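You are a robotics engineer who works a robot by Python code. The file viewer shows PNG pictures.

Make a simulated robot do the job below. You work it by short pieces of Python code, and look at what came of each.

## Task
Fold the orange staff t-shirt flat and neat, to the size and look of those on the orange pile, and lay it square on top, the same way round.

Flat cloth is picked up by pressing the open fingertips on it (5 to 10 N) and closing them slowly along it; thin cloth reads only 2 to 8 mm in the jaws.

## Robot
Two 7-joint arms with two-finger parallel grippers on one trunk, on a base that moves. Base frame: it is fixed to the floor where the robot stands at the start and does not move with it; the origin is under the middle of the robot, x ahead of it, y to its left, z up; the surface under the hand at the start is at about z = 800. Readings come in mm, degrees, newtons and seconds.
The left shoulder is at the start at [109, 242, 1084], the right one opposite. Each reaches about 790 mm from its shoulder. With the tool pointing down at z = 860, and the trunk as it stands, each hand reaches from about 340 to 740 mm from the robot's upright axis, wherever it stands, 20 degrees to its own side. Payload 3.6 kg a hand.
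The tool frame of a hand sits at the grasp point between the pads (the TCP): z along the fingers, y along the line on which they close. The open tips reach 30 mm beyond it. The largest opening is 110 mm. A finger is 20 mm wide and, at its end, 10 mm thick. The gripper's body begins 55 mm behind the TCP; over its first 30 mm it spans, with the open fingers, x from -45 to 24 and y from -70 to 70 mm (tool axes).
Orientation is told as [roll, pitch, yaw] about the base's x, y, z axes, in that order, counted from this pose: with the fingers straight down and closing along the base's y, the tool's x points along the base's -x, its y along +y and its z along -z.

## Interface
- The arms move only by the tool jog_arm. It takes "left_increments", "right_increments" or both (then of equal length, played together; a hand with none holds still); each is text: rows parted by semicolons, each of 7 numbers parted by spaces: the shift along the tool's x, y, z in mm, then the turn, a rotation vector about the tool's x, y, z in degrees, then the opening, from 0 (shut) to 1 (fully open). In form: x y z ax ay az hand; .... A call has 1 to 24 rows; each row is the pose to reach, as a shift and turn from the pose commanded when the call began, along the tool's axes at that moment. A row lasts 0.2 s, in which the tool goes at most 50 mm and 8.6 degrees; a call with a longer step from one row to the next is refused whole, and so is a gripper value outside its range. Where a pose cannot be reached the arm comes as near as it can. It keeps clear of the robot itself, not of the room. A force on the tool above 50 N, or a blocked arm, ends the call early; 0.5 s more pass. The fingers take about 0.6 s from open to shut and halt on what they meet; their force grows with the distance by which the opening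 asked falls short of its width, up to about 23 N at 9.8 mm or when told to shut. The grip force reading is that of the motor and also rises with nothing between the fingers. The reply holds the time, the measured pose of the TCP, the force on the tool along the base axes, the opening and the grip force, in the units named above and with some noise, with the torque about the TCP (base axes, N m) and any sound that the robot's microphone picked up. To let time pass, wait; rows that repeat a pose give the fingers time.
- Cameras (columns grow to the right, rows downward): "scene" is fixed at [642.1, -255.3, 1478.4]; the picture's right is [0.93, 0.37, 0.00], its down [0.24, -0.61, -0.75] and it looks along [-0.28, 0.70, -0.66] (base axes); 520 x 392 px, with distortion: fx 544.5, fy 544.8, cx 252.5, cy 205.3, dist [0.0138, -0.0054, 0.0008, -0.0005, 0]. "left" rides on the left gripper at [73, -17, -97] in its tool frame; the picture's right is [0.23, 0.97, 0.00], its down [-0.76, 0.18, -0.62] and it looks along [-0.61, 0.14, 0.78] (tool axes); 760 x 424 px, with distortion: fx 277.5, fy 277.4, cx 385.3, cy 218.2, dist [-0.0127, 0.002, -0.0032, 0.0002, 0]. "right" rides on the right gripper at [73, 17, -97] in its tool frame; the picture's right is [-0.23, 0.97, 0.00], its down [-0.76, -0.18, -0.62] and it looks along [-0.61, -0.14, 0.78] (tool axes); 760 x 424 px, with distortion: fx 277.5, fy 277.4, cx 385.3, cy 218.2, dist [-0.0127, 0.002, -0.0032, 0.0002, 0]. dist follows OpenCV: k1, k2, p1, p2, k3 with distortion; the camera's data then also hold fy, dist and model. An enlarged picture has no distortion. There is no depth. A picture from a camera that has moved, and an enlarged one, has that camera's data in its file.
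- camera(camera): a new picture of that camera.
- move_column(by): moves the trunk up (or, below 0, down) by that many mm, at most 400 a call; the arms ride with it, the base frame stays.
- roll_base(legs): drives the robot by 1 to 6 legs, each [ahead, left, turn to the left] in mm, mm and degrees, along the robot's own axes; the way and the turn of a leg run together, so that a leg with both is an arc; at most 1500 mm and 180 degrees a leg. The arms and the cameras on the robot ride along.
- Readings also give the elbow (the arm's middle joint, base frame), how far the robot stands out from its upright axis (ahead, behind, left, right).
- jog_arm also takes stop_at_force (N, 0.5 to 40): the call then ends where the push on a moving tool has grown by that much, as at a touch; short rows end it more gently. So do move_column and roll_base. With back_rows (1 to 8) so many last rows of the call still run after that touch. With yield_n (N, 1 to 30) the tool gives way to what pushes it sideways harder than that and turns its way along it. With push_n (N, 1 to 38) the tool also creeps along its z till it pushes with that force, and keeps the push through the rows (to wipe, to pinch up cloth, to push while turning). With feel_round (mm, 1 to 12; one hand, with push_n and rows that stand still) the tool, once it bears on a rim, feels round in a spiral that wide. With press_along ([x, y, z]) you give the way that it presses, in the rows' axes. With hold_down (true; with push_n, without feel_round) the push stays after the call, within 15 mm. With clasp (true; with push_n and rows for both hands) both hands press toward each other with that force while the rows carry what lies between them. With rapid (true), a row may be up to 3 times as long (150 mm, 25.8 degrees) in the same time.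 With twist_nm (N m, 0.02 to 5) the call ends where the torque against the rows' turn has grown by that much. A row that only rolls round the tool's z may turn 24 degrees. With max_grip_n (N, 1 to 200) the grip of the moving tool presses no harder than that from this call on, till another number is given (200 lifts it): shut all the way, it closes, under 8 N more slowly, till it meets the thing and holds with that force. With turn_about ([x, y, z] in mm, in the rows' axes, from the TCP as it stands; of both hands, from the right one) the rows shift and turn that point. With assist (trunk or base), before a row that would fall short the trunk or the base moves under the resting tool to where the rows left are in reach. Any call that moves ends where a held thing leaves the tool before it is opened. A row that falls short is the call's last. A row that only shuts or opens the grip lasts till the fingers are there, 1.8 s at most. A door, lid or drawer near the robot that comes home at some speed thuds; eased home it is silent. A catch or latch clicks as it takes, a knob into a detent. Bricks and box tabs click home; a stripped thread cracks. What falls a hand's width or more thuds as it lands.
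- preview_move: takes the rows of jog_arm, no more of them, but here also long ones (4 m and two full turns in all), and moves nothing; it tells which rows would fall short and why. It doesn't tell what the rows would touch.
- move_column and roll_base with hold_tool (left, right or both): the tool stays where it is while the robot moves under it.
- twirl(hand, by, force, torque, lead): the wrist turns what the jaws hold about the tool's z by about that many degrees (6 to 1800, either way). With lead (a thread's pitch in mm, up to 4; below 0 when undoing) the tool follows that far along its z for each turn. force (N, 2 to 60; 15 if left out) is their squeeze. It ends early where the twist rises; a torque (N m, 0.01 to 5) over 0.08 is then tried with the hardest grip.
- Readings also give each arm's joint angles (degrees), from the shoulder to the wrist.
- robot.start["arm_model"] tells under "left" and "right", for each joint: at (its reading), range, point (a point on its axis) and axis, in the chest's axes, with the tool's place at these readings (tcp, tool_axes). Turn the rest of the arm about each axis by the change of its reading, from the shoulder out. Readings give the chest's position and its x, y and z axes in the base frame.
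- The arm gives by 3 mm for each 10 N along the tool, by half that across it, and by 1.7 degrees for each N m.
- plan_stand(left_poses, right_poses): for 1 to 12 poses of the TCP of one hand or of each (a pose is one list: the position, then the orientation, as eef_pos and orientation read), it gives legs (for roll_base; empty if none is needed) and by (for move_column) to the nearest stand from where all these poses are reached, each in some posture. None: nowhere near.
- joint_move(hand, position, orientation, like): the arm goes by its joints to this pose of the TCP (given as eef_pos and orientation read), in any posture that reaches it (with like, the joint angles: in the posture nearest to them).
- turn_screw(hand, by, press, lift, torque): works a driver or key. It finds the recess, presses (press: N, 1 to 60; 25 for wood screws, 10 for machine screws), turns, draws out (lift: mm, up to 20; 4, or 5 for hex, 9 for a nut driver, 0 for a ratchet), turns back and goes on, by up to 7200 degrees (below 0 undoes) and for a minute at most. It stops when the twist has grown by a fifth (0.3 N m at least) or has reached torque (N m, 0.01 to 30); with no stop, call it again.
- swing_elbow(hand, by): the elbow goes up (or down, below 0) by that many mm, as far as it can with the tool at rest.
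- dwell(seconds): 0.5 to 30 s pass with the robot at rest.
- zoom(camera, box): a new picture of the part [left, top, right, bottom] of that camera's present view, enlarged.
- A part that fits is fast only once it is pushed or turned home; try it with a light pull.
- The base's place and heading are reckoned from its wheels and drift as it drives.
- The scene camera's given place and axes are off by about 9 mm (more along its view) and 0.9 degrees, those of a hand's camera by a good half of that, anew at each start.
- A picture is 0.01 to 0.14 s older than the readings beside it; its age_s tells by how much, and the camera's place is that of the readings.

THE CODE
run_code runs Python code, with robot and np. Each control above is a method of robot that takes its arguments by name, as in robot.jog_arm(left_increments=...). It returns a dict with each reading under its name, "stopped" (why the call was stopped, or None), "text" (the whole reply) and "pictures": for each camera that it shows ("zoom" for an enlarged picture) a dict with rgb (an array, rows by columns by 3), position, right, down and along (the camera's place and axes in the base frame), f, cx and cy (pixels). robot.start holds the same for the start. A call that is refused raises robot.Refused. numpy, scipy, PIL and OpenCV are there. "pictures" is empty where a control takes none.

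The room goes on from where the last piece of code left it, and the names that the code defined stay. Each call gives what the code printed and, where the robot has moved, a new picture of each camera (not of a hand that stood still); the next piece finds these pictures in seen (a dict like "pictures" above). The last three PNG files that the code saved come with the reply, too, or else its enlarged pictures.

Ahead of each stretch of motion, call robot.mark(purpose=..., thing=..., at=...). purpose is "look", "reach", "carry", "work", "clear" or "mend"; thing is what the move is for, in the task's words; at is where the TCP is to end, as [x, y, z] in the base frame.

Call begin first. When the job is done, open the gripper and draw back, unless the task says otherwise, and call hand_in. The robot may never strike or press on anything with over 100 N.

Request:
begin()

```text
The code runs in /workdir/runs/start0.
time: 0.0
left_eef_pos: [412.8, 393.7, 1092.1]
left_orientation: [-0.3, 0.1, 0.3]
left_contact_force: [0.0, 0.0, 0.0]
left_moment: [0.0, 0.0, 0.0]
left_grip_width: 110.0
left_grip_force: 0.1
left_joint angles: [15.5, 131.9, 7.7, 109.7, 163.7, -100.5, 51.0]
left_elbow: [134.0, 471.0, 1296.0]
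right_eef_pos: [413.5, -15.0, 1105.3]
right_orientation: [0.1, 0.2, -0.4]
right_contact_force: [0.0, 0.0, 0.0]
right_moment: [0.0, 0.0, 0.0]
right_grip_width: 110.0
right_grip_force: 0.1
right_joint angles: [138.3, 15.7, -89.0, 99.0, -94.5, 115.9, -133.2]
right_elbow: [363.9, -298.2, 1256.8]
trunk travel left (down, up): [-202.0, 561.0]
robot x, y, heading: [0.8, -1.8, 0.0]
stands out: [470.0, 270.0, 550.0, 350.0]
chest position: [90.1, 0.1, 1088.9]
chest axes: [[0.9684, 0.0, -0.2492], [0.0, 1.0, -0.0002], [0.2492, 0.0002, 0.9684]]
at 0 s; pictures: scene, right, left
```

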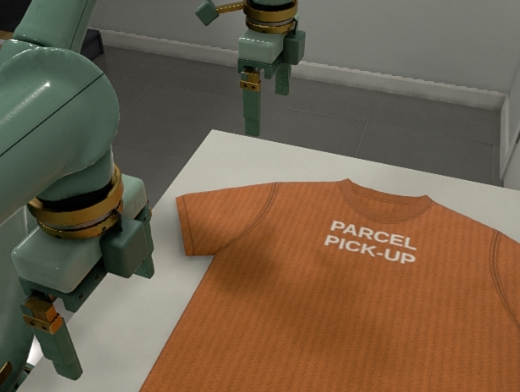

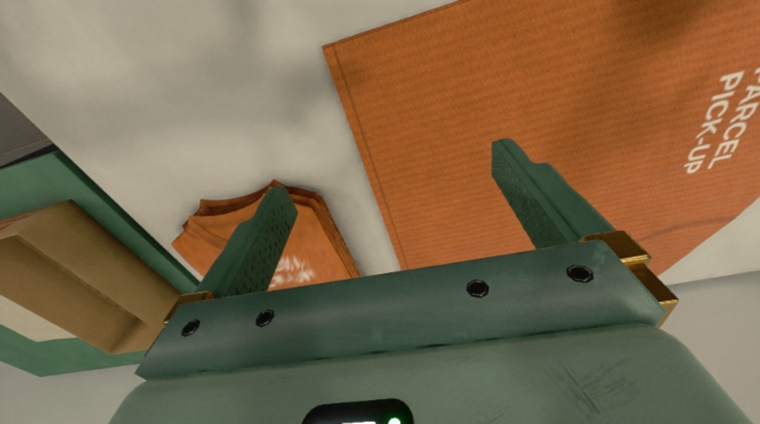

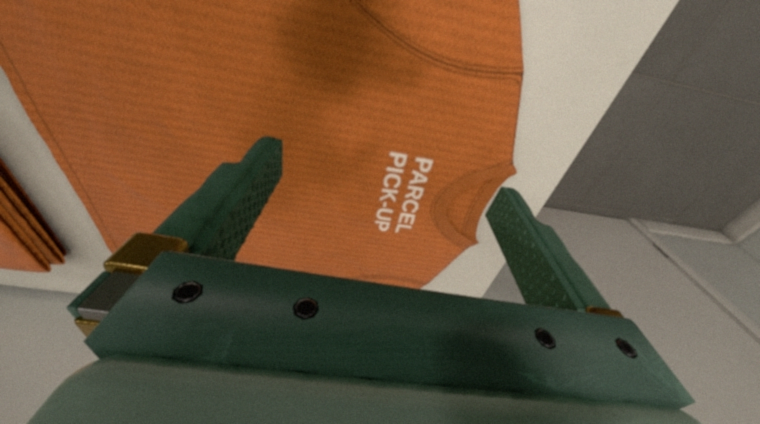

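```python
import numpy as np, cv2, json
from PIL import Image
S=robot.start
for k,v in S.items():
    if k not in('pictures','text'): print(k,v)
for c,p in S['pictures'].items():
    print(c,{k:(v if k!='rgb' else v.shape) for k,v in p.items()})
```

```text
stopped None
time 0.0
left_eef_pos [412.8, 393.7, 1092.1]
left_orientation [-0.3, 0.1, 0.3]
left_contact_force [0.0, 0.0, 0.0]
left_moment [0.0, 0.0, 0.0]
left_grip_width 110.0
left_grip_force 0.1
left_joint angles [15.5, 131.9, 7.7, 109.7, 163.7, -100.5, 51.0]
left_elbow [134.0, 471.0, 1296.0]
right_eef_pos [413.5, -15.0, 1105.3]
right_orientation [0.1, 0.2, -0.4]
right_contact_force [0.0, 0.0, 0.0]
right_moment [0.0, 0.0, 0.0]
right_grip_width 110.0
right_grip_force 0.1
right_joint angles [138.3, 15.7, -89.0, 99.0, -94.5, 115.9, -133.2]
right_elbow [363.9, -298.2, 1256.8]
trunk travel left (down, up) [-202.0, 561.0]
robot x, y, heading [0.8, -1.8, 0.0]
stands out [470.0, 270.0, 550.0, 350.0]
chest position [90.1, 0.1, 1088.9]
chest axes [[0.9684, 0.0, -0.2492], [0.0, 1.0, -0.0002], [0.2492, 0.0002, 0.9684]]
arm_model {'left': {'at': [15.49, 131.9, 7.67, 109.67, 163.66, -100.5, 50.98], 'range': [[-66.0, 170.0], [-23.0, 147.0], [-147.0, 147.0], [2.0, 144.0], [-164.0, 164.0], [-164.0, 164.0], [-172.0, 172.0]], 'point': [[19.3, 173.5, 0.2], [19.3, 241.5, 0.2], [2.6, 311.2, 60.4], [-9.4, 471.1, 211.5], [80.9, 459.9, 244.1], [263.9, 394.4, 268.2], [277.5, 394.1, 214.9]], 'axis': [[0.0, -1.0, -0.0002], [0.9635, 0.0, 0.2676], [0.1787, -0.7442, -0.6436], [0.326, 0.662, -0.6749], [-0.9343, 0.3345, -0.1233], [-0.7733, -0.5462, 0.3219], [-0.2473, 0.0055, 0.9689]], 'slides': [False, False, False, False, False, False, False], 'tcp': [310.9, 393.3, 84.1], 'tool_axes': [[-0.9689, -0.0057, -0.2473], [-0.0041, 1.0, -0.0067], [0.2473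, -0.0055, -0.9689]]}, 'right': {'at': [138.31, 15.67, -88.99, 99.03, -94.55, 115.93, -133.17], 'range': [[-66.0, 170.0], [-23.0, 147.0], [-147.0, 147.0], [2.0, 144.0], [-164.0, 164.0], [-164.0, 164.0], [-172.0, 172.0]], 'point': [[19.3, -173.9, 0.1], [19.3, -241.9, 0.1], [79.3, -267.2, 67.4], [223.9, -298.1, 230.8], [248.9, -210.0, 261.5], [261.4, -15.5, 280.7], [275.0, -15.4, 227.4]], 'axis': [[0.0, -1.0, -0.0002], [0.7471, 0.0001, -0.6647], [0.64, -0.2702, 0.7193], [-0.7502, -0.0171, 0.661], [0.0638, 0.9931, 0.098], [-0.4848, 0.5978, -0.6385], [0.2466, 0.0015, -0.9691]], 'slides': [False, False, False, False, False, False, False], 'tcp': [308.3, -15.2, 96.5], 'tool_axes': [[-0.9691, 0.0072, -0.2466], [0.0066, 1.0, 0.0033], [0.2466, 0.0015, -0.9691]]}}
scene {'position': array([ 642.1, -255.3, 1478.4]), 'right': array([0.9287, 0.3708, 0.    ]), 'down': array([ 0.2434, -0.6096, -0.7544]), 'along': array([-0.2797,  0.7006, -0.6564]), 'f': 544.5, 'cx': 252.5, 'cy': 205.3, 'fy': 544.8, 'dist': array([ 0.0138, -0.0054,  0.0008, -0.0005,  0.    ]), 'model': 'radial', 'age_s': 0.1, 'rgb': (392, 520, 3)}
right {'position': array([ 341.8,    2.1, 1203.4]), 'right': array([2.342e-01, 9.722e-01, 8.000e-04]), 'down': array([ 0.7615, -0.1839,  0.6215]), 'along': array([ 0.6044, -0.145 , -0.7834]), 'f': 277.5, 'cx': 385.3, 'cy': 218.2, 'fy': 277.4, 'dist': array([-0.0127,  0.002 , -0.0032,  0.0002,  0.    ]), 'model': 'radial', 'age_s': 0.088, 'rgb': (424, 760, 3)}
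left {'position': array([ 340.1,  376.9, 1190.1]), 'right': array([-0.2327,  0.9725, -0.0054]), 'down': array([0.7613, 0.1856, 0.6213]), 'along': array([ 0.6052,  0.1405, -0.7835]), 'f': 277.5, 'cx': 385.3, 'cy': 218.2, 'fy': 277.4, 'dist': array([-0.0127,  0.002 , -0.0032,  0.0002,  0.    ]), 'model': 'radial', 'age_s': 0.122, 'rgb': (424, 760, 3)}
at 0 s; pictures: none, as the robot has not moved
```

```python
def K_of(p): return np.array([[p['f'],0,p['cx']],[0,p.get('fy',p['f']),p['cy']],[0,0,1.]])
def dist_of(p): return np.array(p.get('dist',np.zeros(5)),float) if p.get('dist') is not None else np.zeros(5)
def Rm(p): return np.array([p['right'],p['down'],p['along']],float)
def ray(p,u,v):
    n=cv2.undistortPoints(np.array([[[u,v]]],float),K_of(p),dist_of(p))[0,0]
    d=Rm(p).T@np.array([n[0],n[1],1]); return d/np.linalg.norm(d)
def hit(p,u,v,z=800):
    d=ray(p,u,v); o=np.array(p['position'],float); return o+d*(z-o[2])/d[2]
def proj(p,P):
    P=np.asarray(P,float); c=(P-np.array(p['position']))@Rm(p).T
    x=c[...,0]/c[...,2]; y=c[...,1]/c[...,2]; k1,k2,p1,p2,k3=dist_of(p)
    r2=x*x+y*y; s=1+k1*r2+k2*r2**2+k3*r2**3
    xd=x*s+2*p1*x*y+p2*(r2+2*x*x); yd=y*s+p1*(r2+2*y*y)+2*p2*x*y
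    K=K_of(p); u=K[0,0]*xd+K[0,2]; v=K[1,1]*yd+K[1,2]
    bad=(c[...,2]<=1)|(r2>4)
    return np.where(bad,-1e4,u),np.where(bad,-1e4,v)
def ortho(p,z=800,xr=(200,1200),yr=(-750,750),s=1.0,grid=100):
    # up = +x, left = +y
    xs=np.arange(xr[1],xr[0],-1/s); ys=np.arange(yr[1],yr[0],-1/s)
    X,Y=np.meshgrid(xs,ys,indexing='ij')
    u,v=proj(p,np.stack([X,Y,np.full_like(X,z)],-1))
    im=cv2.remap(np.ascontiguousarray(p['rgb']),u.astype('f4'),v.astype('f4'),cv2.INTER_CUBIC)
    if grid:
        ov=im.copy()
        for x in range(int(np.ceil(xr[0]/grid))*grid,xr[1],grid):
            r=int(round((xr[1]-x)*s)); cv2.line(ov,(0,r),(im.shape[1],r),(0,255,255),1); cv2.putText(im,str(x),(2,r-2),0,0.4,(255,255,0),1);cv2.putText(ov,str(x),(2,r-2),0,0.4,(255,255,0),1)
        for y in range(int(np.ceil(yr[0]/grid))*grid,yr[1],grid):
            c=int(round((yr[1]-y)*s)); cv2.line(ov,(c,0),(c,im.shape[0]),(0,255,255),1); cv2.putText(im,str(y),(c+2,12),0,0.4,(255,255,0),1);cv2.putText(ov,str(y),(c+2,12),0,0.4,(255,255,0),1)
        im=cv2.addWeighted(im,0.7,ov,0.3,0)
    return im
def save(n,im): Image.fromarray(im).save(n)
for c in ('scene','right','left'):
    save(f'o_{c}.png',ortho(S['pictures'][c],s=0.8))
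```

```text
at 0 s; pictures: o_scene.png, o_right.png, o_left.png
```

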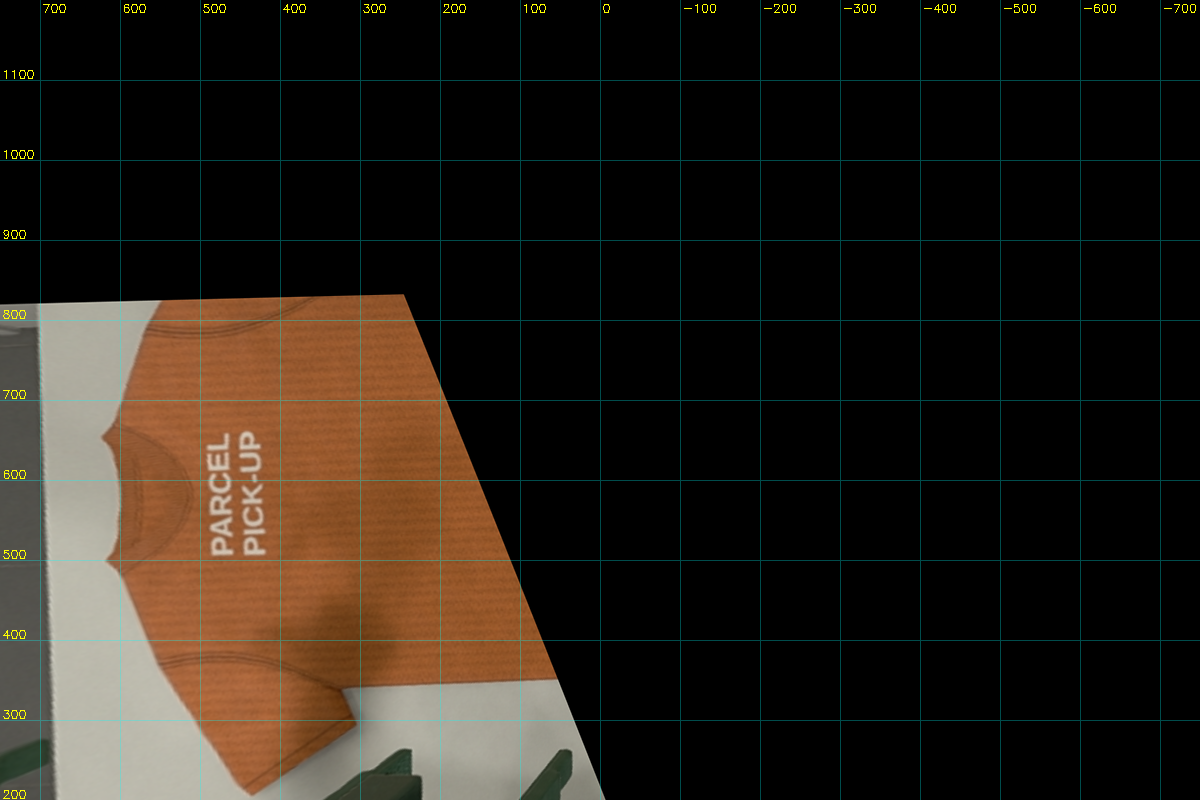

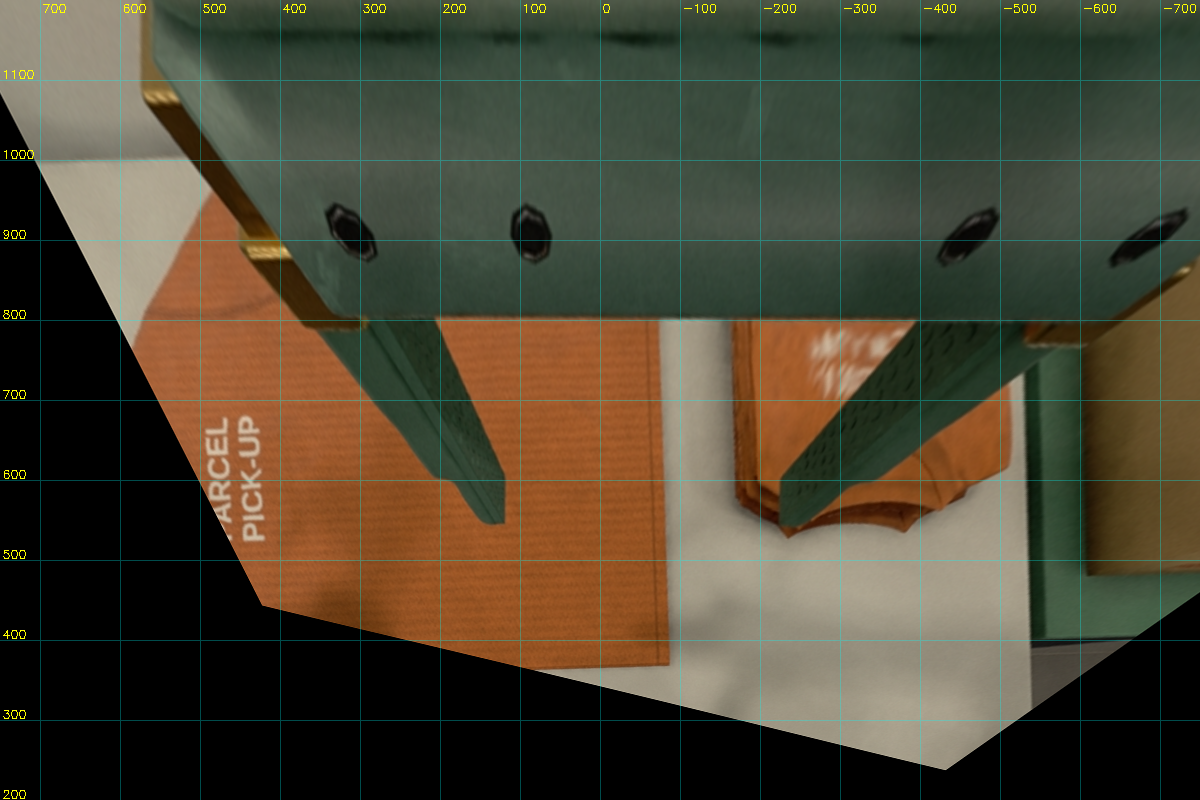

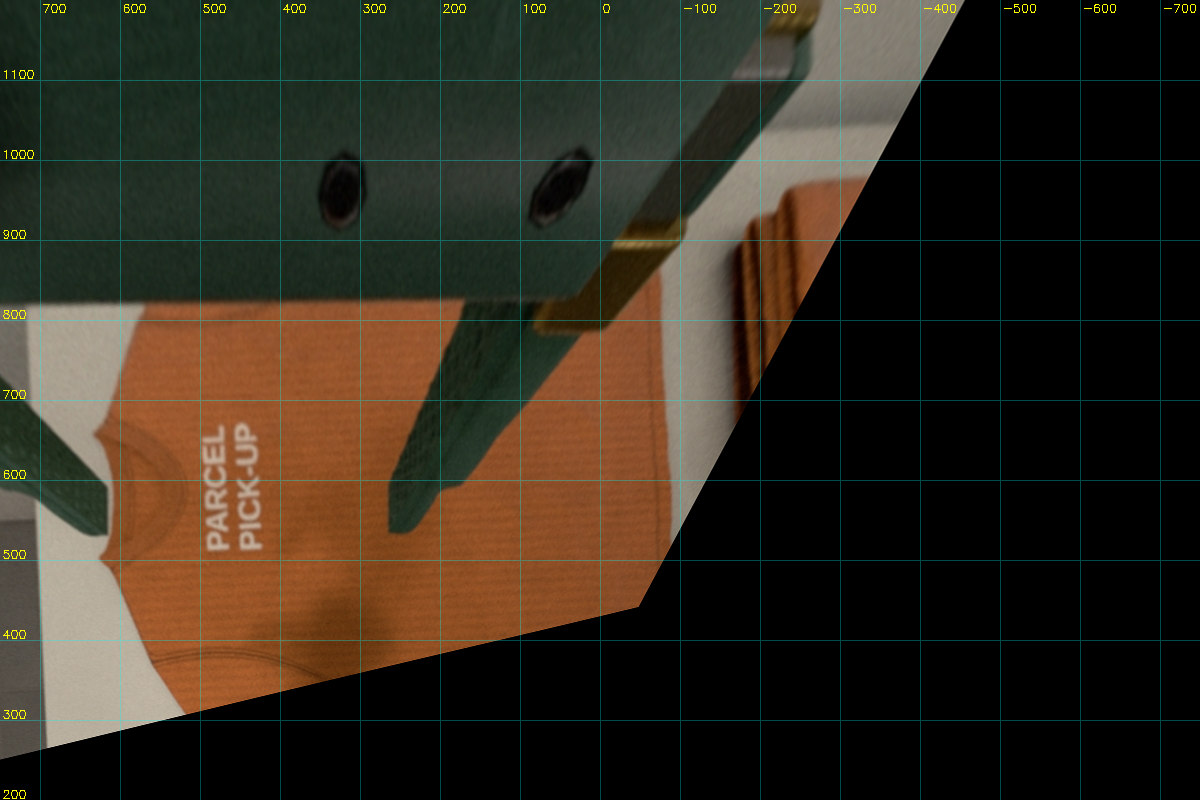

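```python
z1=robot.zoom(camera='right',box=[150,150,390,310])['pictures']['zoom']
z2=robot.zoom(camera='left',box=[0,140,160,320])['pictures']['zoom']
print({k:(v if k!='rgb' else v.shape) for k,v in z1.items()})
print({k:(v if k!='rgb' else v.shape) for k,v in z2.items()})
save('z1.png',z1['rgb'][::-1,::-1]); save('z2.png',z2['rgb'][::-1,::-1])
```

```text
{'position': array([ 341.8,    2.1, 1203.4]), 'right': array([2.342e-01, 9.722e-01, 8.000e-04]), 'down': array([ 0.7615, -0.1839,  0.6215]), 'along': array([ 0.6044, -0.145 , -0.7834]), 'f': 722.7, 'cx': 683.8, 'cy': 177.4, 'age_s': 0.088, 'rgb': (422, 760, 3)}
{'position': array([ 340.1,  376.9, 1190.1]), 'right': array([-0.2327,  0.9725, -0.0054]), 'down': array([0.7613, 0.1856, 0.6213]), 'along': array([ 0.6052,  0.1405, -0.7835]), 'f': 635.1, 'cx': 906.6, 'cy': 178.7, 'age_s': 0.122, 'rgb': (422, 760, 3)}
at 0 s; pictures: z1.png, z2.png
```

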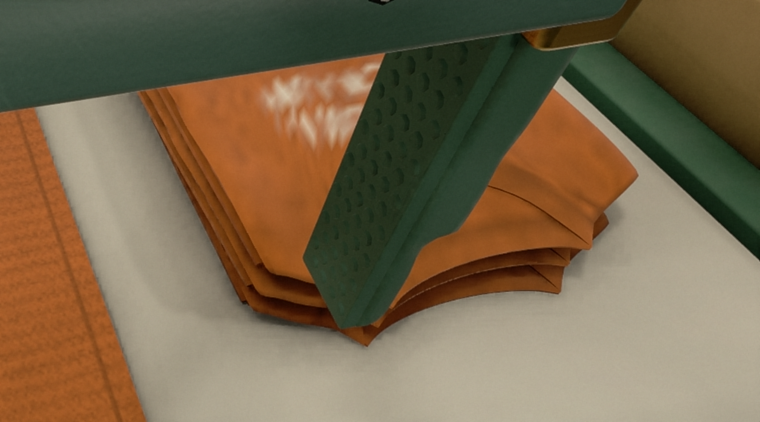

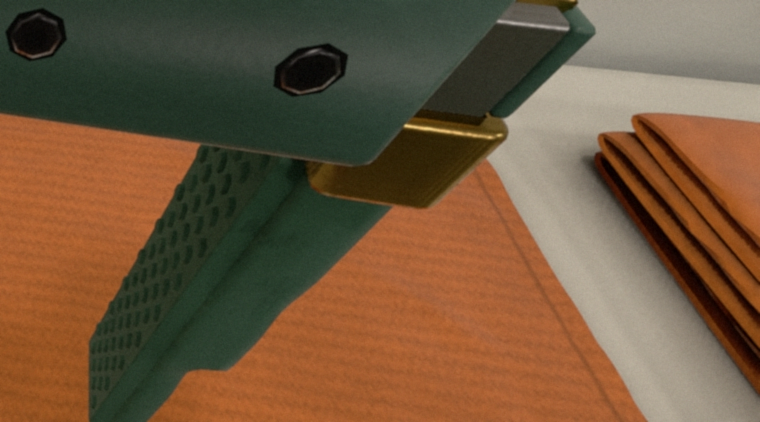

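```python
a=robot.zoom(camera='scene',box=[310,160,460,270])['pictures']['zoom']
b=robot.zoom(camera='scene',box=[160,170,300,280])['pictures']['zoom']
c=robot.zoom(camera='left',box=[400,140,560,270])['pictures']['zoom']
save('z1.png',a['rgb']); save('z2.png',b['rgb']); save('z3.png',c['rgb'])
```

```text
at 0 s; pictures: z1.png, z2.png, z3.png
```

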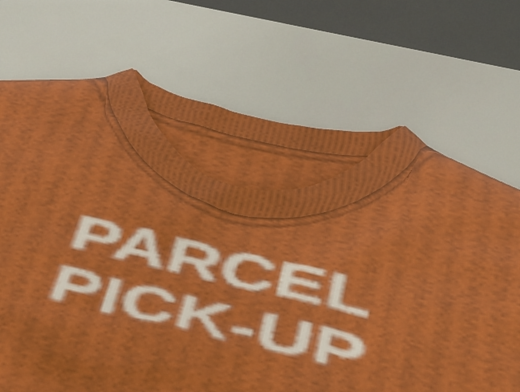

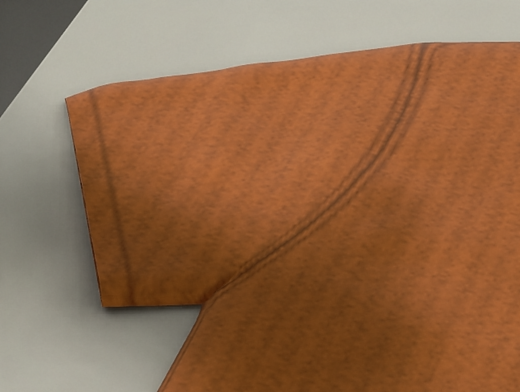

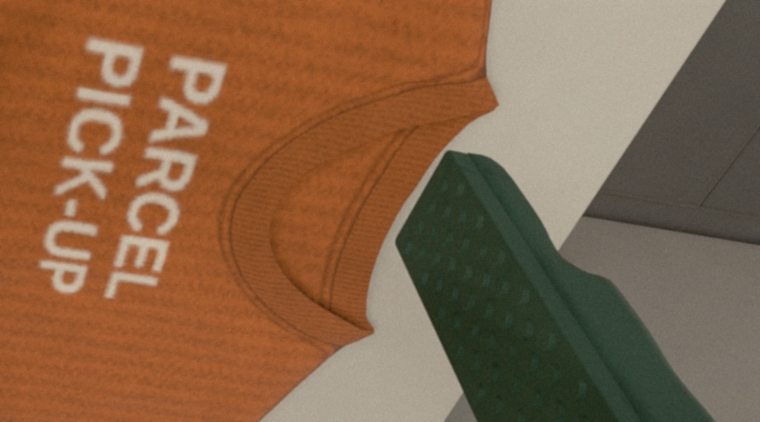

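```python
P=S['pictures']
def tri(obs):
    A=np.zeros((3,3)); bb=np.zeros(3)
    for p,u,v in obs:
        d=ray(p,u,v); M=np.eye(3)-np.outer(d,d); A+=M; bb+=M@np.array(p['position'])
    X=np.linalg.solve(A,bb)
    return X.round(1),[round(float(np.linalg.norm(np.cross(X-np.array(p['position']),ray(p,u,v)))),1) for p,u,v in obs]
print('collar near',tri([(a,134,69),(c,498,104)]))
print('collar far',tri([(a,404,126),(c,374,331)]))
print('P',tri([(a,82,215),(c,226,63)]))
print('table corner',hit(P['scene'],212,130),hit(P['scene'],35,352),hit(P['scene'],519,188))
print('sleeve',hit(b,66,98),hit(b,102,306),hit(b,203,304),hit(b,420,44))
print('hem', hit(P['right'],322,46),hit(P['right'],401,270))
print('pile tips', hit(z1,367,347),hit(z1,559,293),hit(z1,591,249),hit(z1,638,176))
save('o_scene.png',ortho(P['scene'],xr=(50,900),yr=(-100,800),s=1.0))
big=robot.zoom(camera='scene',box=[0,0,260,196])['pictures']['zoom']; save('z1.png',big['rgb'])
big=robot.zoom(camera='scene',box=[0,196,260,392])['pictures']['zoom']; save('z2.png',big['rgb'])
```

```text
collar near (array([502.1, 629. , 793.7]), [3.1, 3.1])
collar far (array([656.8, 634.2, 795.6]), [4.1, 4.1])
P (array([509.4, 488.6, 799.8]), [3.6, 3.6])
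table corner [172.26001306 675.16128762 800.        ] [180.74609491  52.55098029 800.        ] [820.27569309 711.41956118 800.        ]
sleeve [206.74905441 434.98409228 800.        ] [295.66575297 303.54603647 800.        ] [340.25001013 322.77512773 800.        ] [368.78071348 550.08623443 800.        ]
hem [368.9339852  -85.23524568 800.        ] [801.54474201 -73.09242822 800.        ]
pile tips [ 772.1033834  -386.39262661  800.        ] [ 746.16562881 -199.74040985  800.        ] [ 704.87956313 -158.86079841  800.        ] [ 644.14012982 -103.93829369  800.        ]
at 0 s; pictures: o_scene.png, z1.png, z2.png
```

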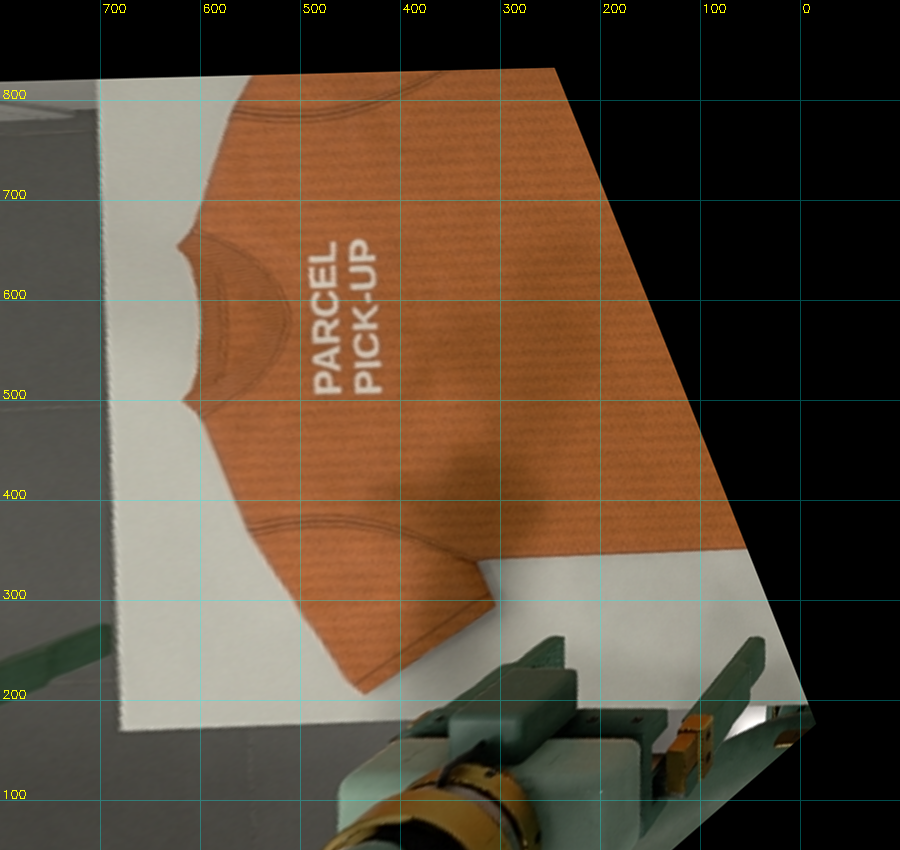

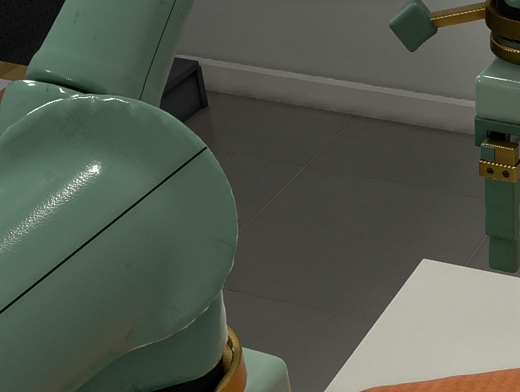

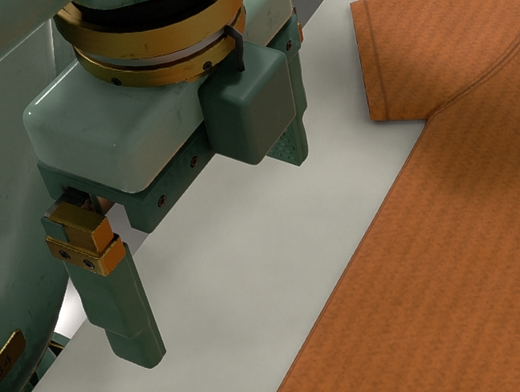

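```python
def fl(u,v,p): h,w=p['rgb'].shape[:2]; return w-1-u,h-1-v
for n,(u,v) in dict(tipL=(367,347),tipR=(559,293),cornL=(243,302)).items(): print(n,hit(z1,*fl(u,v,z1),z=800).round())
for n,(u,v) in dict(top_tipR=(591,249),top_cornR=(638,176),top_cornL=(261,265)).items():
    print(n,[hit(z1,*fl(u,v,z1),z=z).round() for z in (830,850,870)])
for n,(u,v) in dict(bot=(595,157),mid=(599,137),top=(633,117)).items():
    print(n,[hit(z2,*fl(u,v,z2),z=z).round() for z in (805,830,850,870)])
for x in (700,750,800,850,900):
  for pitch in (0,-40):
    try:
        r=robot.plan_stand(left_poses=[[x,200,830,0,pitch,0]],right_poses=[[x,-200,830,0,pitch,0]])
        print(x,pitch,r.get('text'))
    except Exception as e: print(x,pitch,e)
```

```text
tipL [ 527. -234.  800.]
tipR [ 535. -380.  800.]
cornL [ 578. -170.  800.]
top_tipR [array([ 546., -394.,  830.]), array([ 535., -373.,  850.]), array([ 524., -352.,  870.])]
top_cornR [array([ 596., -471.,  830.]), array([ 582., -445.,  850.]), array([ 568., -420.,  870.])]
top_cornL [array([ 585., -179.,  830.]), array([ 572., -170.,  850.]), array([ 559., -160.,  870.])]
bot [array([ 884., -162.,  805.]), array([ 849., -127.,  830.]), array([820., -99., 850.]), array([792., -71., 870.])]
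mid [array([ 914., -178.,  805.]), array([ 877., -142.,  830.]), array([ 847., -113.,  850.]), array([817., -85., 870.])]
top [array([ 953., -222.,  805.]), array([ 913., -183.,  830.]), array([ 881., -152.,  850.]), array([ 850., -121.,  870.])]
700 0 legs: []
by: -200.0
700 -40 legs: []
by: 0.0
750 0 legs: []
by: -200.0
750 -40 legs: []
by: -100.0
800 0 legs: None
by: None
800 -40 legs: []
by: -200.0
850 0 legs: None
by: None
850 -40 legs: []
by: -200.0
900 0 legs: None
by: None
900 -40 legs: None
by: None
at 0 s; pictures: scene
```

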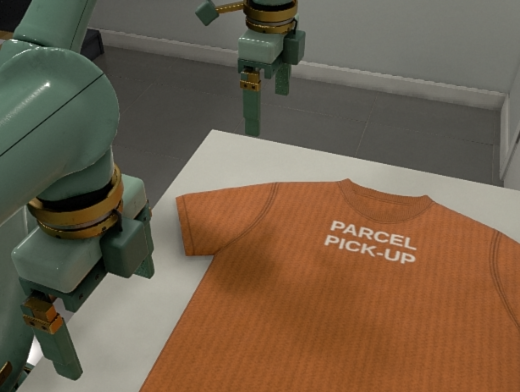

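```python
def ps(L=None,R=None):
    kw={}
    if L is not None: kw['left_poses']=L
    if R is not None: kw['right_poses']=R
    r=robot.plan_stand(**kw); return r.get('legs'),r.get('by')
import time
t=time.time()
for z in (880,1100,1250):
  for pitch in (-45,-60,-75,-90):
    out=[]
    for x in (840,870,900,930):
        out.append((x,ps([[x,130,z,0,pitch,0]],[[x,-130,z,0,pitch,0]])))
    print(z,pitch,out)
print(time.time()-t)
```

```text
880 -45 [(840, ([], -200.0)), (870, ([], -200.0)), (900, (None, None)), (930, (None, None))]
880 -60 [(840, ([], -200.0)), (870, ([], -200.0)), (900, ([], -200.0)), (930, (None, None))]
880 -75 [(840, ([], -200.0)), (870, ([], -200.0)), (900, ([], -200.0)), (930, ([], -200.0))]
880 -90 [(840, ([], -200.0)), (870, ([], -200.0)), (900, ([], -200.0)), (930, ([], -200.0))]
1100 -45 [(840, ([[75.0, 0.0, 0.0]], 100.0)), (870, (None, None)), (900, (None, None)), (930, (None, None))]
1100 -60 [(840, ([[75.0, 0.0, 0.0]], 100.0)), (870, ([[75.0, 0.0, 0.0]], 100.0)), (900, (None, None)), (930, (None, None))]
1100 -75 [(840, ([[75.0, 0.0, 0.0]], 100.0)), (870, ([[75.0, 0.0, 0.0]], 100.0)), (900, (None, None)), (930, (None, None))]
1100 -90 [(840, ([], -200.0)), (870, ([], -200.0)), (900, ([], -200.0)), (930, (None, None))]
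1250 -45 [(840, (None, None)), (870, (None, None)), (900, (None, None)), (930, (None, None))]
1250 -60 [(840, ([[75.0, 0.0, 0.0]], 100.0)), (870, (None, None)), (900, (None, None)), (930, (None, None))]
1250 -75 [(840, ([[75.0, 0.0, 0.0]], 100.0)), (870, ([[75.0, 0.0, 0.0]], 100.0)), (900, (None, None)), (930, (None, None))]
1250 -90 [(840, ([[75.0, 0.0, 0.0]], 100.0)), (870, ([[75.0, 0.0, 0.0]], 100.0)), (900, (None, None)), (930, (None, None))]
9.189695358276367
at 0 s; pictures: scene
```

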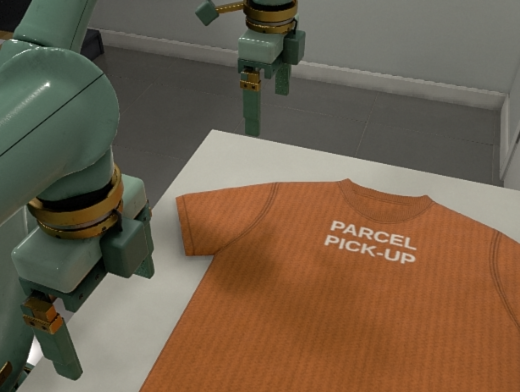

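```python
from scipy.spatial.transform import Rotation as Rot, Slerp
R0=np.diag([-1.,1,-1])
def ori(r,p,y): return Rot.from_euler('xyz',[r,p,y],degrees=True).as_matrix()@R0
def rpy(M): return Rot.from_matrix(M@R0.T).as_euler('xyz',degrees=True)
def Rx(a): return Rot.from_euler('x',a,degrees=True).as_matrix()
def Ry(a): return Rot.from_euler('y',a,degrees=True).as_matrix()
def Rz(a): return Rot.from_euler('z',a,degrees=True).as_matrix()
last=dict(S)
def upd(r):
    global last
    for k,v in r.items():
        if k not in('pictures',): last[k]=v
    return r
def pose(h): return np.array(last[h+'_eef_pos'],float),ori(*last[h+'_orientation'])
def show(r=None):
    r=r or last
    print('t',r.get('time'),'stopped',r.get('stopped'),'base',r.get('robot x, y, heading'),'chest',r.get('chest position'))
    for h in('left','right'):
        if h+'_eef_pos' in r: print(' ',h,r[h+'_eef_pos'],r[h+'_orientation'],'F',r[h+'_contact_force'],'w',r[h+'_grip_width'],'gf',r[h+'_grip_force'],'q',r.get(h+'_joint angles'),'el',r.get(h+'_elbow'))
def rows_txt(p0,M0,seq):
    out=[]
    for p,M,g in seq:
        d=M0.T@(np.asarray(p,float)-p0); rv=Rot.from_matrix(M0.T@M).as_rotvec(degrees=True)
        out.append(' '.join(f'{x:.2f}' for x in (*d,*rv))+f' {g:.4f}')
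    return '; '.join(out)
AM=S['arm_model']
def fk(h,q,cp=None,ca=None):
    m=AM[h]; cp=np.array(last['chest position'] if cp is None else cp); ca=np.array(last['chest axes'] if ca is None else ca).T
    T=np.eye(3); t=np.zeros(3); pts=[]; axs=[]
    for i in range(7):
        p=T@np.array(m['point'][i])+t; a=T@np.array(m['axis'][i]); a/=np.linalg.norm(a)
        pts.append(cp+ca@p); axs.append(ca@a)
        Ri=Rot.from_rotvec(a*np.radians(q[i]-m['at'][i])).as_matrix()
        T=Ri@T; t=Ri@(t-p)+p
    return cp+ca@(T@np.array(m['tcp'])+t), ca@T@np.array(m['tool_axes']).T, np.array(pts), np.array(axs)
print(fk('left',S['left_joint angles'])[:3]); print(fk('right',S['right_joint angles'])[:3])
print(ps([[440,550,830,0,0,-90],[670,550,830,0,0,-90],[640,550,1060,0,0,-90]],[[462,-65,830,0,0,90],[690,-65,830,0,0,90],[660,-65,1060,0,0,90]]))
by=np.array([0,250,0])
for yl,yr in((-90,90),(90,-90)):
    pl,Ml=pose('left'); pr,Mr=pose('right')
    L=[(np.array(p)-by,ori(0,0,yl),.64) for p in([440,550,900],[440,550,830],[640,550,1060],[400,550,840],[670,550,830])]
    Rr=[(np.array(p)-by,ori(0,0,yr),.64) for p in([462,-65,900],[462,-65,830],[660,-65,1060],[420,-65,840],[690,-65,830])]
    r=robot.preview_move(left_increments=rows_txt(pl,Ml,L),right_increments=rows_txt(pr,Mr,Rr)); print(r['text'])
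```

```text
(array([ 412.03668952,  393.09519319, 1092.85795593]), array([[-0.99991158, -0.00533394, -0.00198452],
       [-0.00544208,  0.99999698, -0.00626145],
       [ 0.00198698, -0.00623473, -0.99990538]]), array([[ 108.83996   ,  173.60004   , 1084.24942   ],
       [ 108.8399623 ,  241.60004   , 1084.23581941],
       [ 107.65862347,  311.31208   , 1146.68099357],
       [ 133.66360944,  471.23220823, 1295.98039959],
       [ 229.22382289,  459.96777692, 1305.06958328],
       [ 412.40341811,  394.33987975, 1282.85189198],
       [ 412.29020178,  393.99799478, 1227.84729962]]))
(array([ 412.84588505,  -15.14426485, 1105.57571315]), array([[-0.99992596,  0.00732373, -0.00347512],
       [ 0.00725659,  0.99999836,  0.0021596 ],
       [ 0.00348005,  0.0021984 , -0.99992557]]), array([[ 108.81504   , -173.79998   , 1084.22206   ],
       [ 108.8150423 , -241.79998   , 1084.23565941],
       [ 183.68796492, -267.1337275 , 1134.44158089],
       [ 364.44863034, -298.11519397, 1256.60521006],
       [ 396.39916724, -210.05022321, 1280.11946317],
       [ 413.47935625,  -15.5696205 , 1295.64180272],
       [ 413.32418438,  -15.43335792, 1240.63714326]]))
([[75.0, 225.0, 0.0]], 100.0)
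left hand would fall short: row 3, 5 (row 3: joint 2 at its end (1 is at the shoulder); short by 5.0 mm and 0.0 degrees; another posture of the arm reaches the last pose; with assist the robot looks for a place from which the rows are in reach)
right hand would fall short: row 1, 2, 3, 4, 5 (row 1: joint 7 at its end (1 is at the shoulder); short by 218.0 mm and 54.0 degrees; another posture of the arm reaches the last pose; with assist the robot looks for a place from which the rows are in reach)
left hand would fall short: row 3, 5 (row 3: joint 2 at its end (1 is at the shoulder); short by 5.0 mm and 0.0 degrees; another posture of the arm reaches the last pose; with assist the robot looks for a place from which the rows are in reach)
at 0 s; pictures: scene
```

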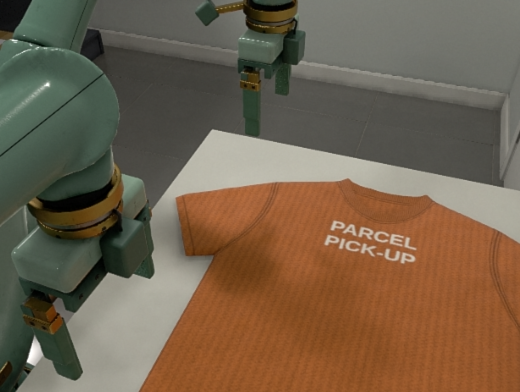

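```python
from scipy.optimize import least_squares
def _rod(a,th):
    Kx=np.array([[0,-a[2],a[1]],[a[2],0,-a[0]],[-a[1],a[0],0]]); return np.eye(3)+np.sin(th)*Kx+(1-np.cos(th))*Kx@Kx
MOD={h:dict(pt=np.array(AM[h]['point']),ax=np.array(AM[h]['axis'])/np.linalg.norm(AM[h]['axis'],axis=1)[:,None],at=np.array(AM[h]['at']),rg=np.array(AM[h]['range']),tcp=np.array(AM[h]['tcp']),ta=Rot.from_matrix(np.array(AM[h]['tool_axes']).T).as_matrix()) for h in AM}
def fkc(h,q):
    m=MOD[h]; T=np.eye(3); t=np.zeros(3); pts=np.zeros((7,3)); axs=np.zeros((7,3))
    for i in range(7):
        p=T@m['pt'][i]+t; a=T@m['ax'][i]; pts[i]=p; axs[i]=a
        Ri=_rod(a,np.radians(q[i]-m['at'][i])); T=Ri@T; t=Ri@(t-p)+p
    return T@m['tcp']+t,T@m['ta'],pts,axs
def ik(h,p,M,q0,ch,it=60,center=0.0):
    cp,ca=ch; pc=ca.T@(np.asarray(p,float)-cp); Mc=ca.T@M; rg=MOD[h]['rg']; q=np.array(q0,float)
    mid=rg.mean(1); half=(rg[:,1]-rg[:,0])/2
    for k in range(it):
        x,Mx,pts,axs=fkc(h,q)
        e=np.r_[(pc-x)/200,Rot.from_matrix(Mc@Mx.T).as_rotvec()]
        J=np.vstack([np.cross(axs,x-pts).T/200,axs.T])
        Ji=J.T@np.linalg.inv(J@J.T+1e-3*np.eye(6))
        dq=Ji@e
        if center and k<it-8:
            s=(q-mid)/half; g=-center*s**7; dq+=(np.eye(7)-Ji@J)@g
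        n=np.abs(dq).max()
        if n>0.3: dq*=0.3/n
        q=np.clip(q+np.degrees(dq),rg[:,0],rg[:,1])
        if not center and np.linalg.norm(e)<1e-3: break
    x,Mx,pts,axs=fkc(h,q)
    return q,np.linalg.norm(pc-x),np.degrees(np.linalg.norm(Rot.from_matrix(Mc@Mx.T).as_rotvec())),cp+ca@pts[3]
def chest(r=None):
    r=r or last; return np.array(r['chest position'],float),Rot.from_matrix(np.array(r['chest axes']).T).as_matrix()
def margin(h,q): rg=MOD[h]['rg']; return np.minimum(q-rg[:,0],rg[:,1]-q)
CH0=chest(S); CH1=(CH0[0]+[0,250,0],CH0[1])
rng=np.random.default_rng(0)
def sols(h,p,M,ch,n=40):
    out=[]; rg=MOD[h]['rg']
    for i in range(n):
        q,ep,er,el=ik(h,p,M,rng.uniform(rg[:,0],rg[:,1]),ch,it=70,center=0.5)
        if ep<1 and er<0.5 and not any(np.abs(q-o[0]).max()<25 for o in out): out.append((q,el))
    return out
np.set_printoptions(suppress=True,linewidth=170,precision=1)
for h,p,ys in(('left',[440,550,830],(-90,90)),('right',[462,-65,830],(90,-90))):
    for y in ys:
        print(h,y)
        for q,el in sols(h,p,ori(0,0,y),CH1): print('   ',q.round(),el.round(),margin(h,q).min().round())
```

```text
left -90
    [ -39.  127.   30.  122. -103.   64.  129.] [ 285.  731. 1184.] 20.0
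    [  98.   67.  -96.  122. -128.   98.  116.] [ 255.  768. 1066.] 22.0
    [-39. 127.  31. 122. 112. -65. -16.] [ 284.  732. 1182.] 20.0
    [  79.   66.  -73.  122.  113. -109.   -1.] [ 248.  766. 1027.] 22.0
left 90
    [ 102.   67. -100.  122. -126.   96.  -63.] [ 257.  768. 1073.] 22.0
    [-33. 137.  19. 122. 115. -51. 158.] [ 298.  699. 1223.] 10.0
    [ 114.   65. -115.  122.  111.  -89.  172.] [ 262.  764. 1099.] 0.0
    [ -38.  128.   29.  122. -102.   63.  -51.] [ 286.  728. 1189.] 19.0
right 90
    [-40. 127.  31. 116. 115. -65. -22.] [ 287. -231. 1180.] 20.0
    [  89.   66.  -84.  116.  113. -103.   -8.] [ 256. -266. 1047.] 28.0
    [ 101.   66.  -98.  116. -126.   96.  111.] [ 260. -266. 1071.] 28.0
    [-39. 128.  30. 116. -99.  64. 123.] [ 288. -228. 1184.] 19.0
right -90
    [  47.   51.  -29.  116.  123. -146. -169.] [ 242. -226.  924.] 3.0
    [ 112.   65. -112.  116.  113.  -90.  168.] [ 265. -263. 1095.] 4.0
    [-39. 129.  29. 116. -98.  63. -57.] [ 289. -227. 1187.] 18.0
    [ 101.   66.  -98.  116. -126.   97.  -69.] [ 260. -266. 1070.] 28.0
    [-35. 135.  21. 116. 118. -54. 152.] [ 299. -205. 1214.] 12.0
at 0 s; pictures: none, as the robot has not moved
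```

```python
robot.mark(purpose='reach',thing='orange staff t-shirt',at=[413,235,1105])
r=upd(robot.roll_base(legs=[[0,250,0]])); show(r); print(r['text'][:300])
```

```text
t 2.4 stopped None base [-4.6, 243.2, 0.2] chest [88.0, 247.7, 1088.9]
  left [407.4, 643.5, 1092.2] [-0.4, 0.2, 0.8] F [0.2, 0.0, 0.0] w 110.0 gf 0.1 q [15.5, 131.9, 7.7, 109.7, 163.7, -100.5, 51.0] el [127.9, 718.9, 1296.0]
  right [411.2, 235.3, 1105.3] [0.0, 0.2, 0.0] F [0.0, 0.1, 0.1] w 110.0 gf 0.1 q [138.3, 15.7, -89.0, 99.0, -94.5, 115.9, -133.2] el [363.9, -48.9, 1257.1]
time: 2.4
left_eef_pos: [407.4, 643.5, 1092.2]
left_orientation: [-0.4, 0.2, 0.8]
left_contact_force: [0.2, 0.0, 0.0]
left_moment: [0.0, 0.03, 0.0]
left_grip_width: 110.0
left_grip_force: 0.1
left_joint angles: [15.5, 131.9, 7.7, 109.7, 163.7, -100.5, 51.0]
left_elbow: [127.9, 718.9, 1296.0]
right_e
at 2 s; pictures: scene, right, left
```

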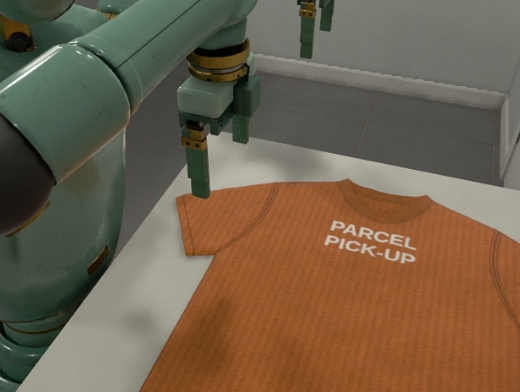

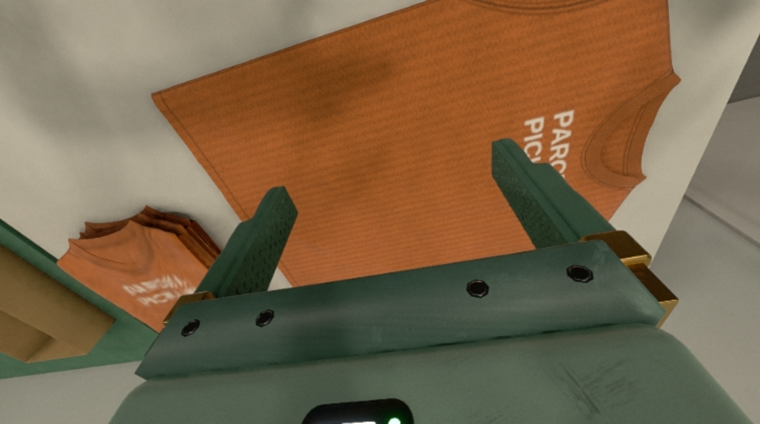

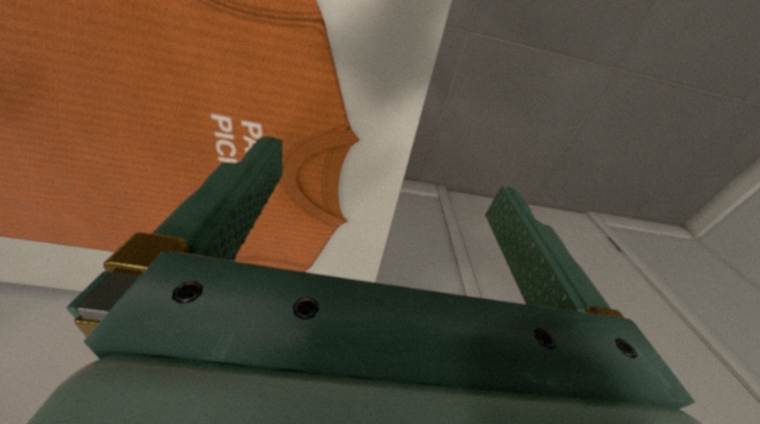

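```python
P1=dict(seen)
zp=robot.zoom(camera='right',box=[45,190,235,340])['pictures']['zoom']
save('z1.png',cv2.resize(zp['rgb'],None,fx=1.6,fy=1.6,interpolation=cv2.INTER_CUBIC))
save('o_right.png',ortho(P1['right'],xr=(250,1050),yr=(-600,750),s=1.0))
save('o_left.png',ortho(P1['left'],xr=(250,1050),yr=(-600,750),s=1.0))
```

```text
at 2 s; pictures: z1.png, o_right.png, o_left.png
```

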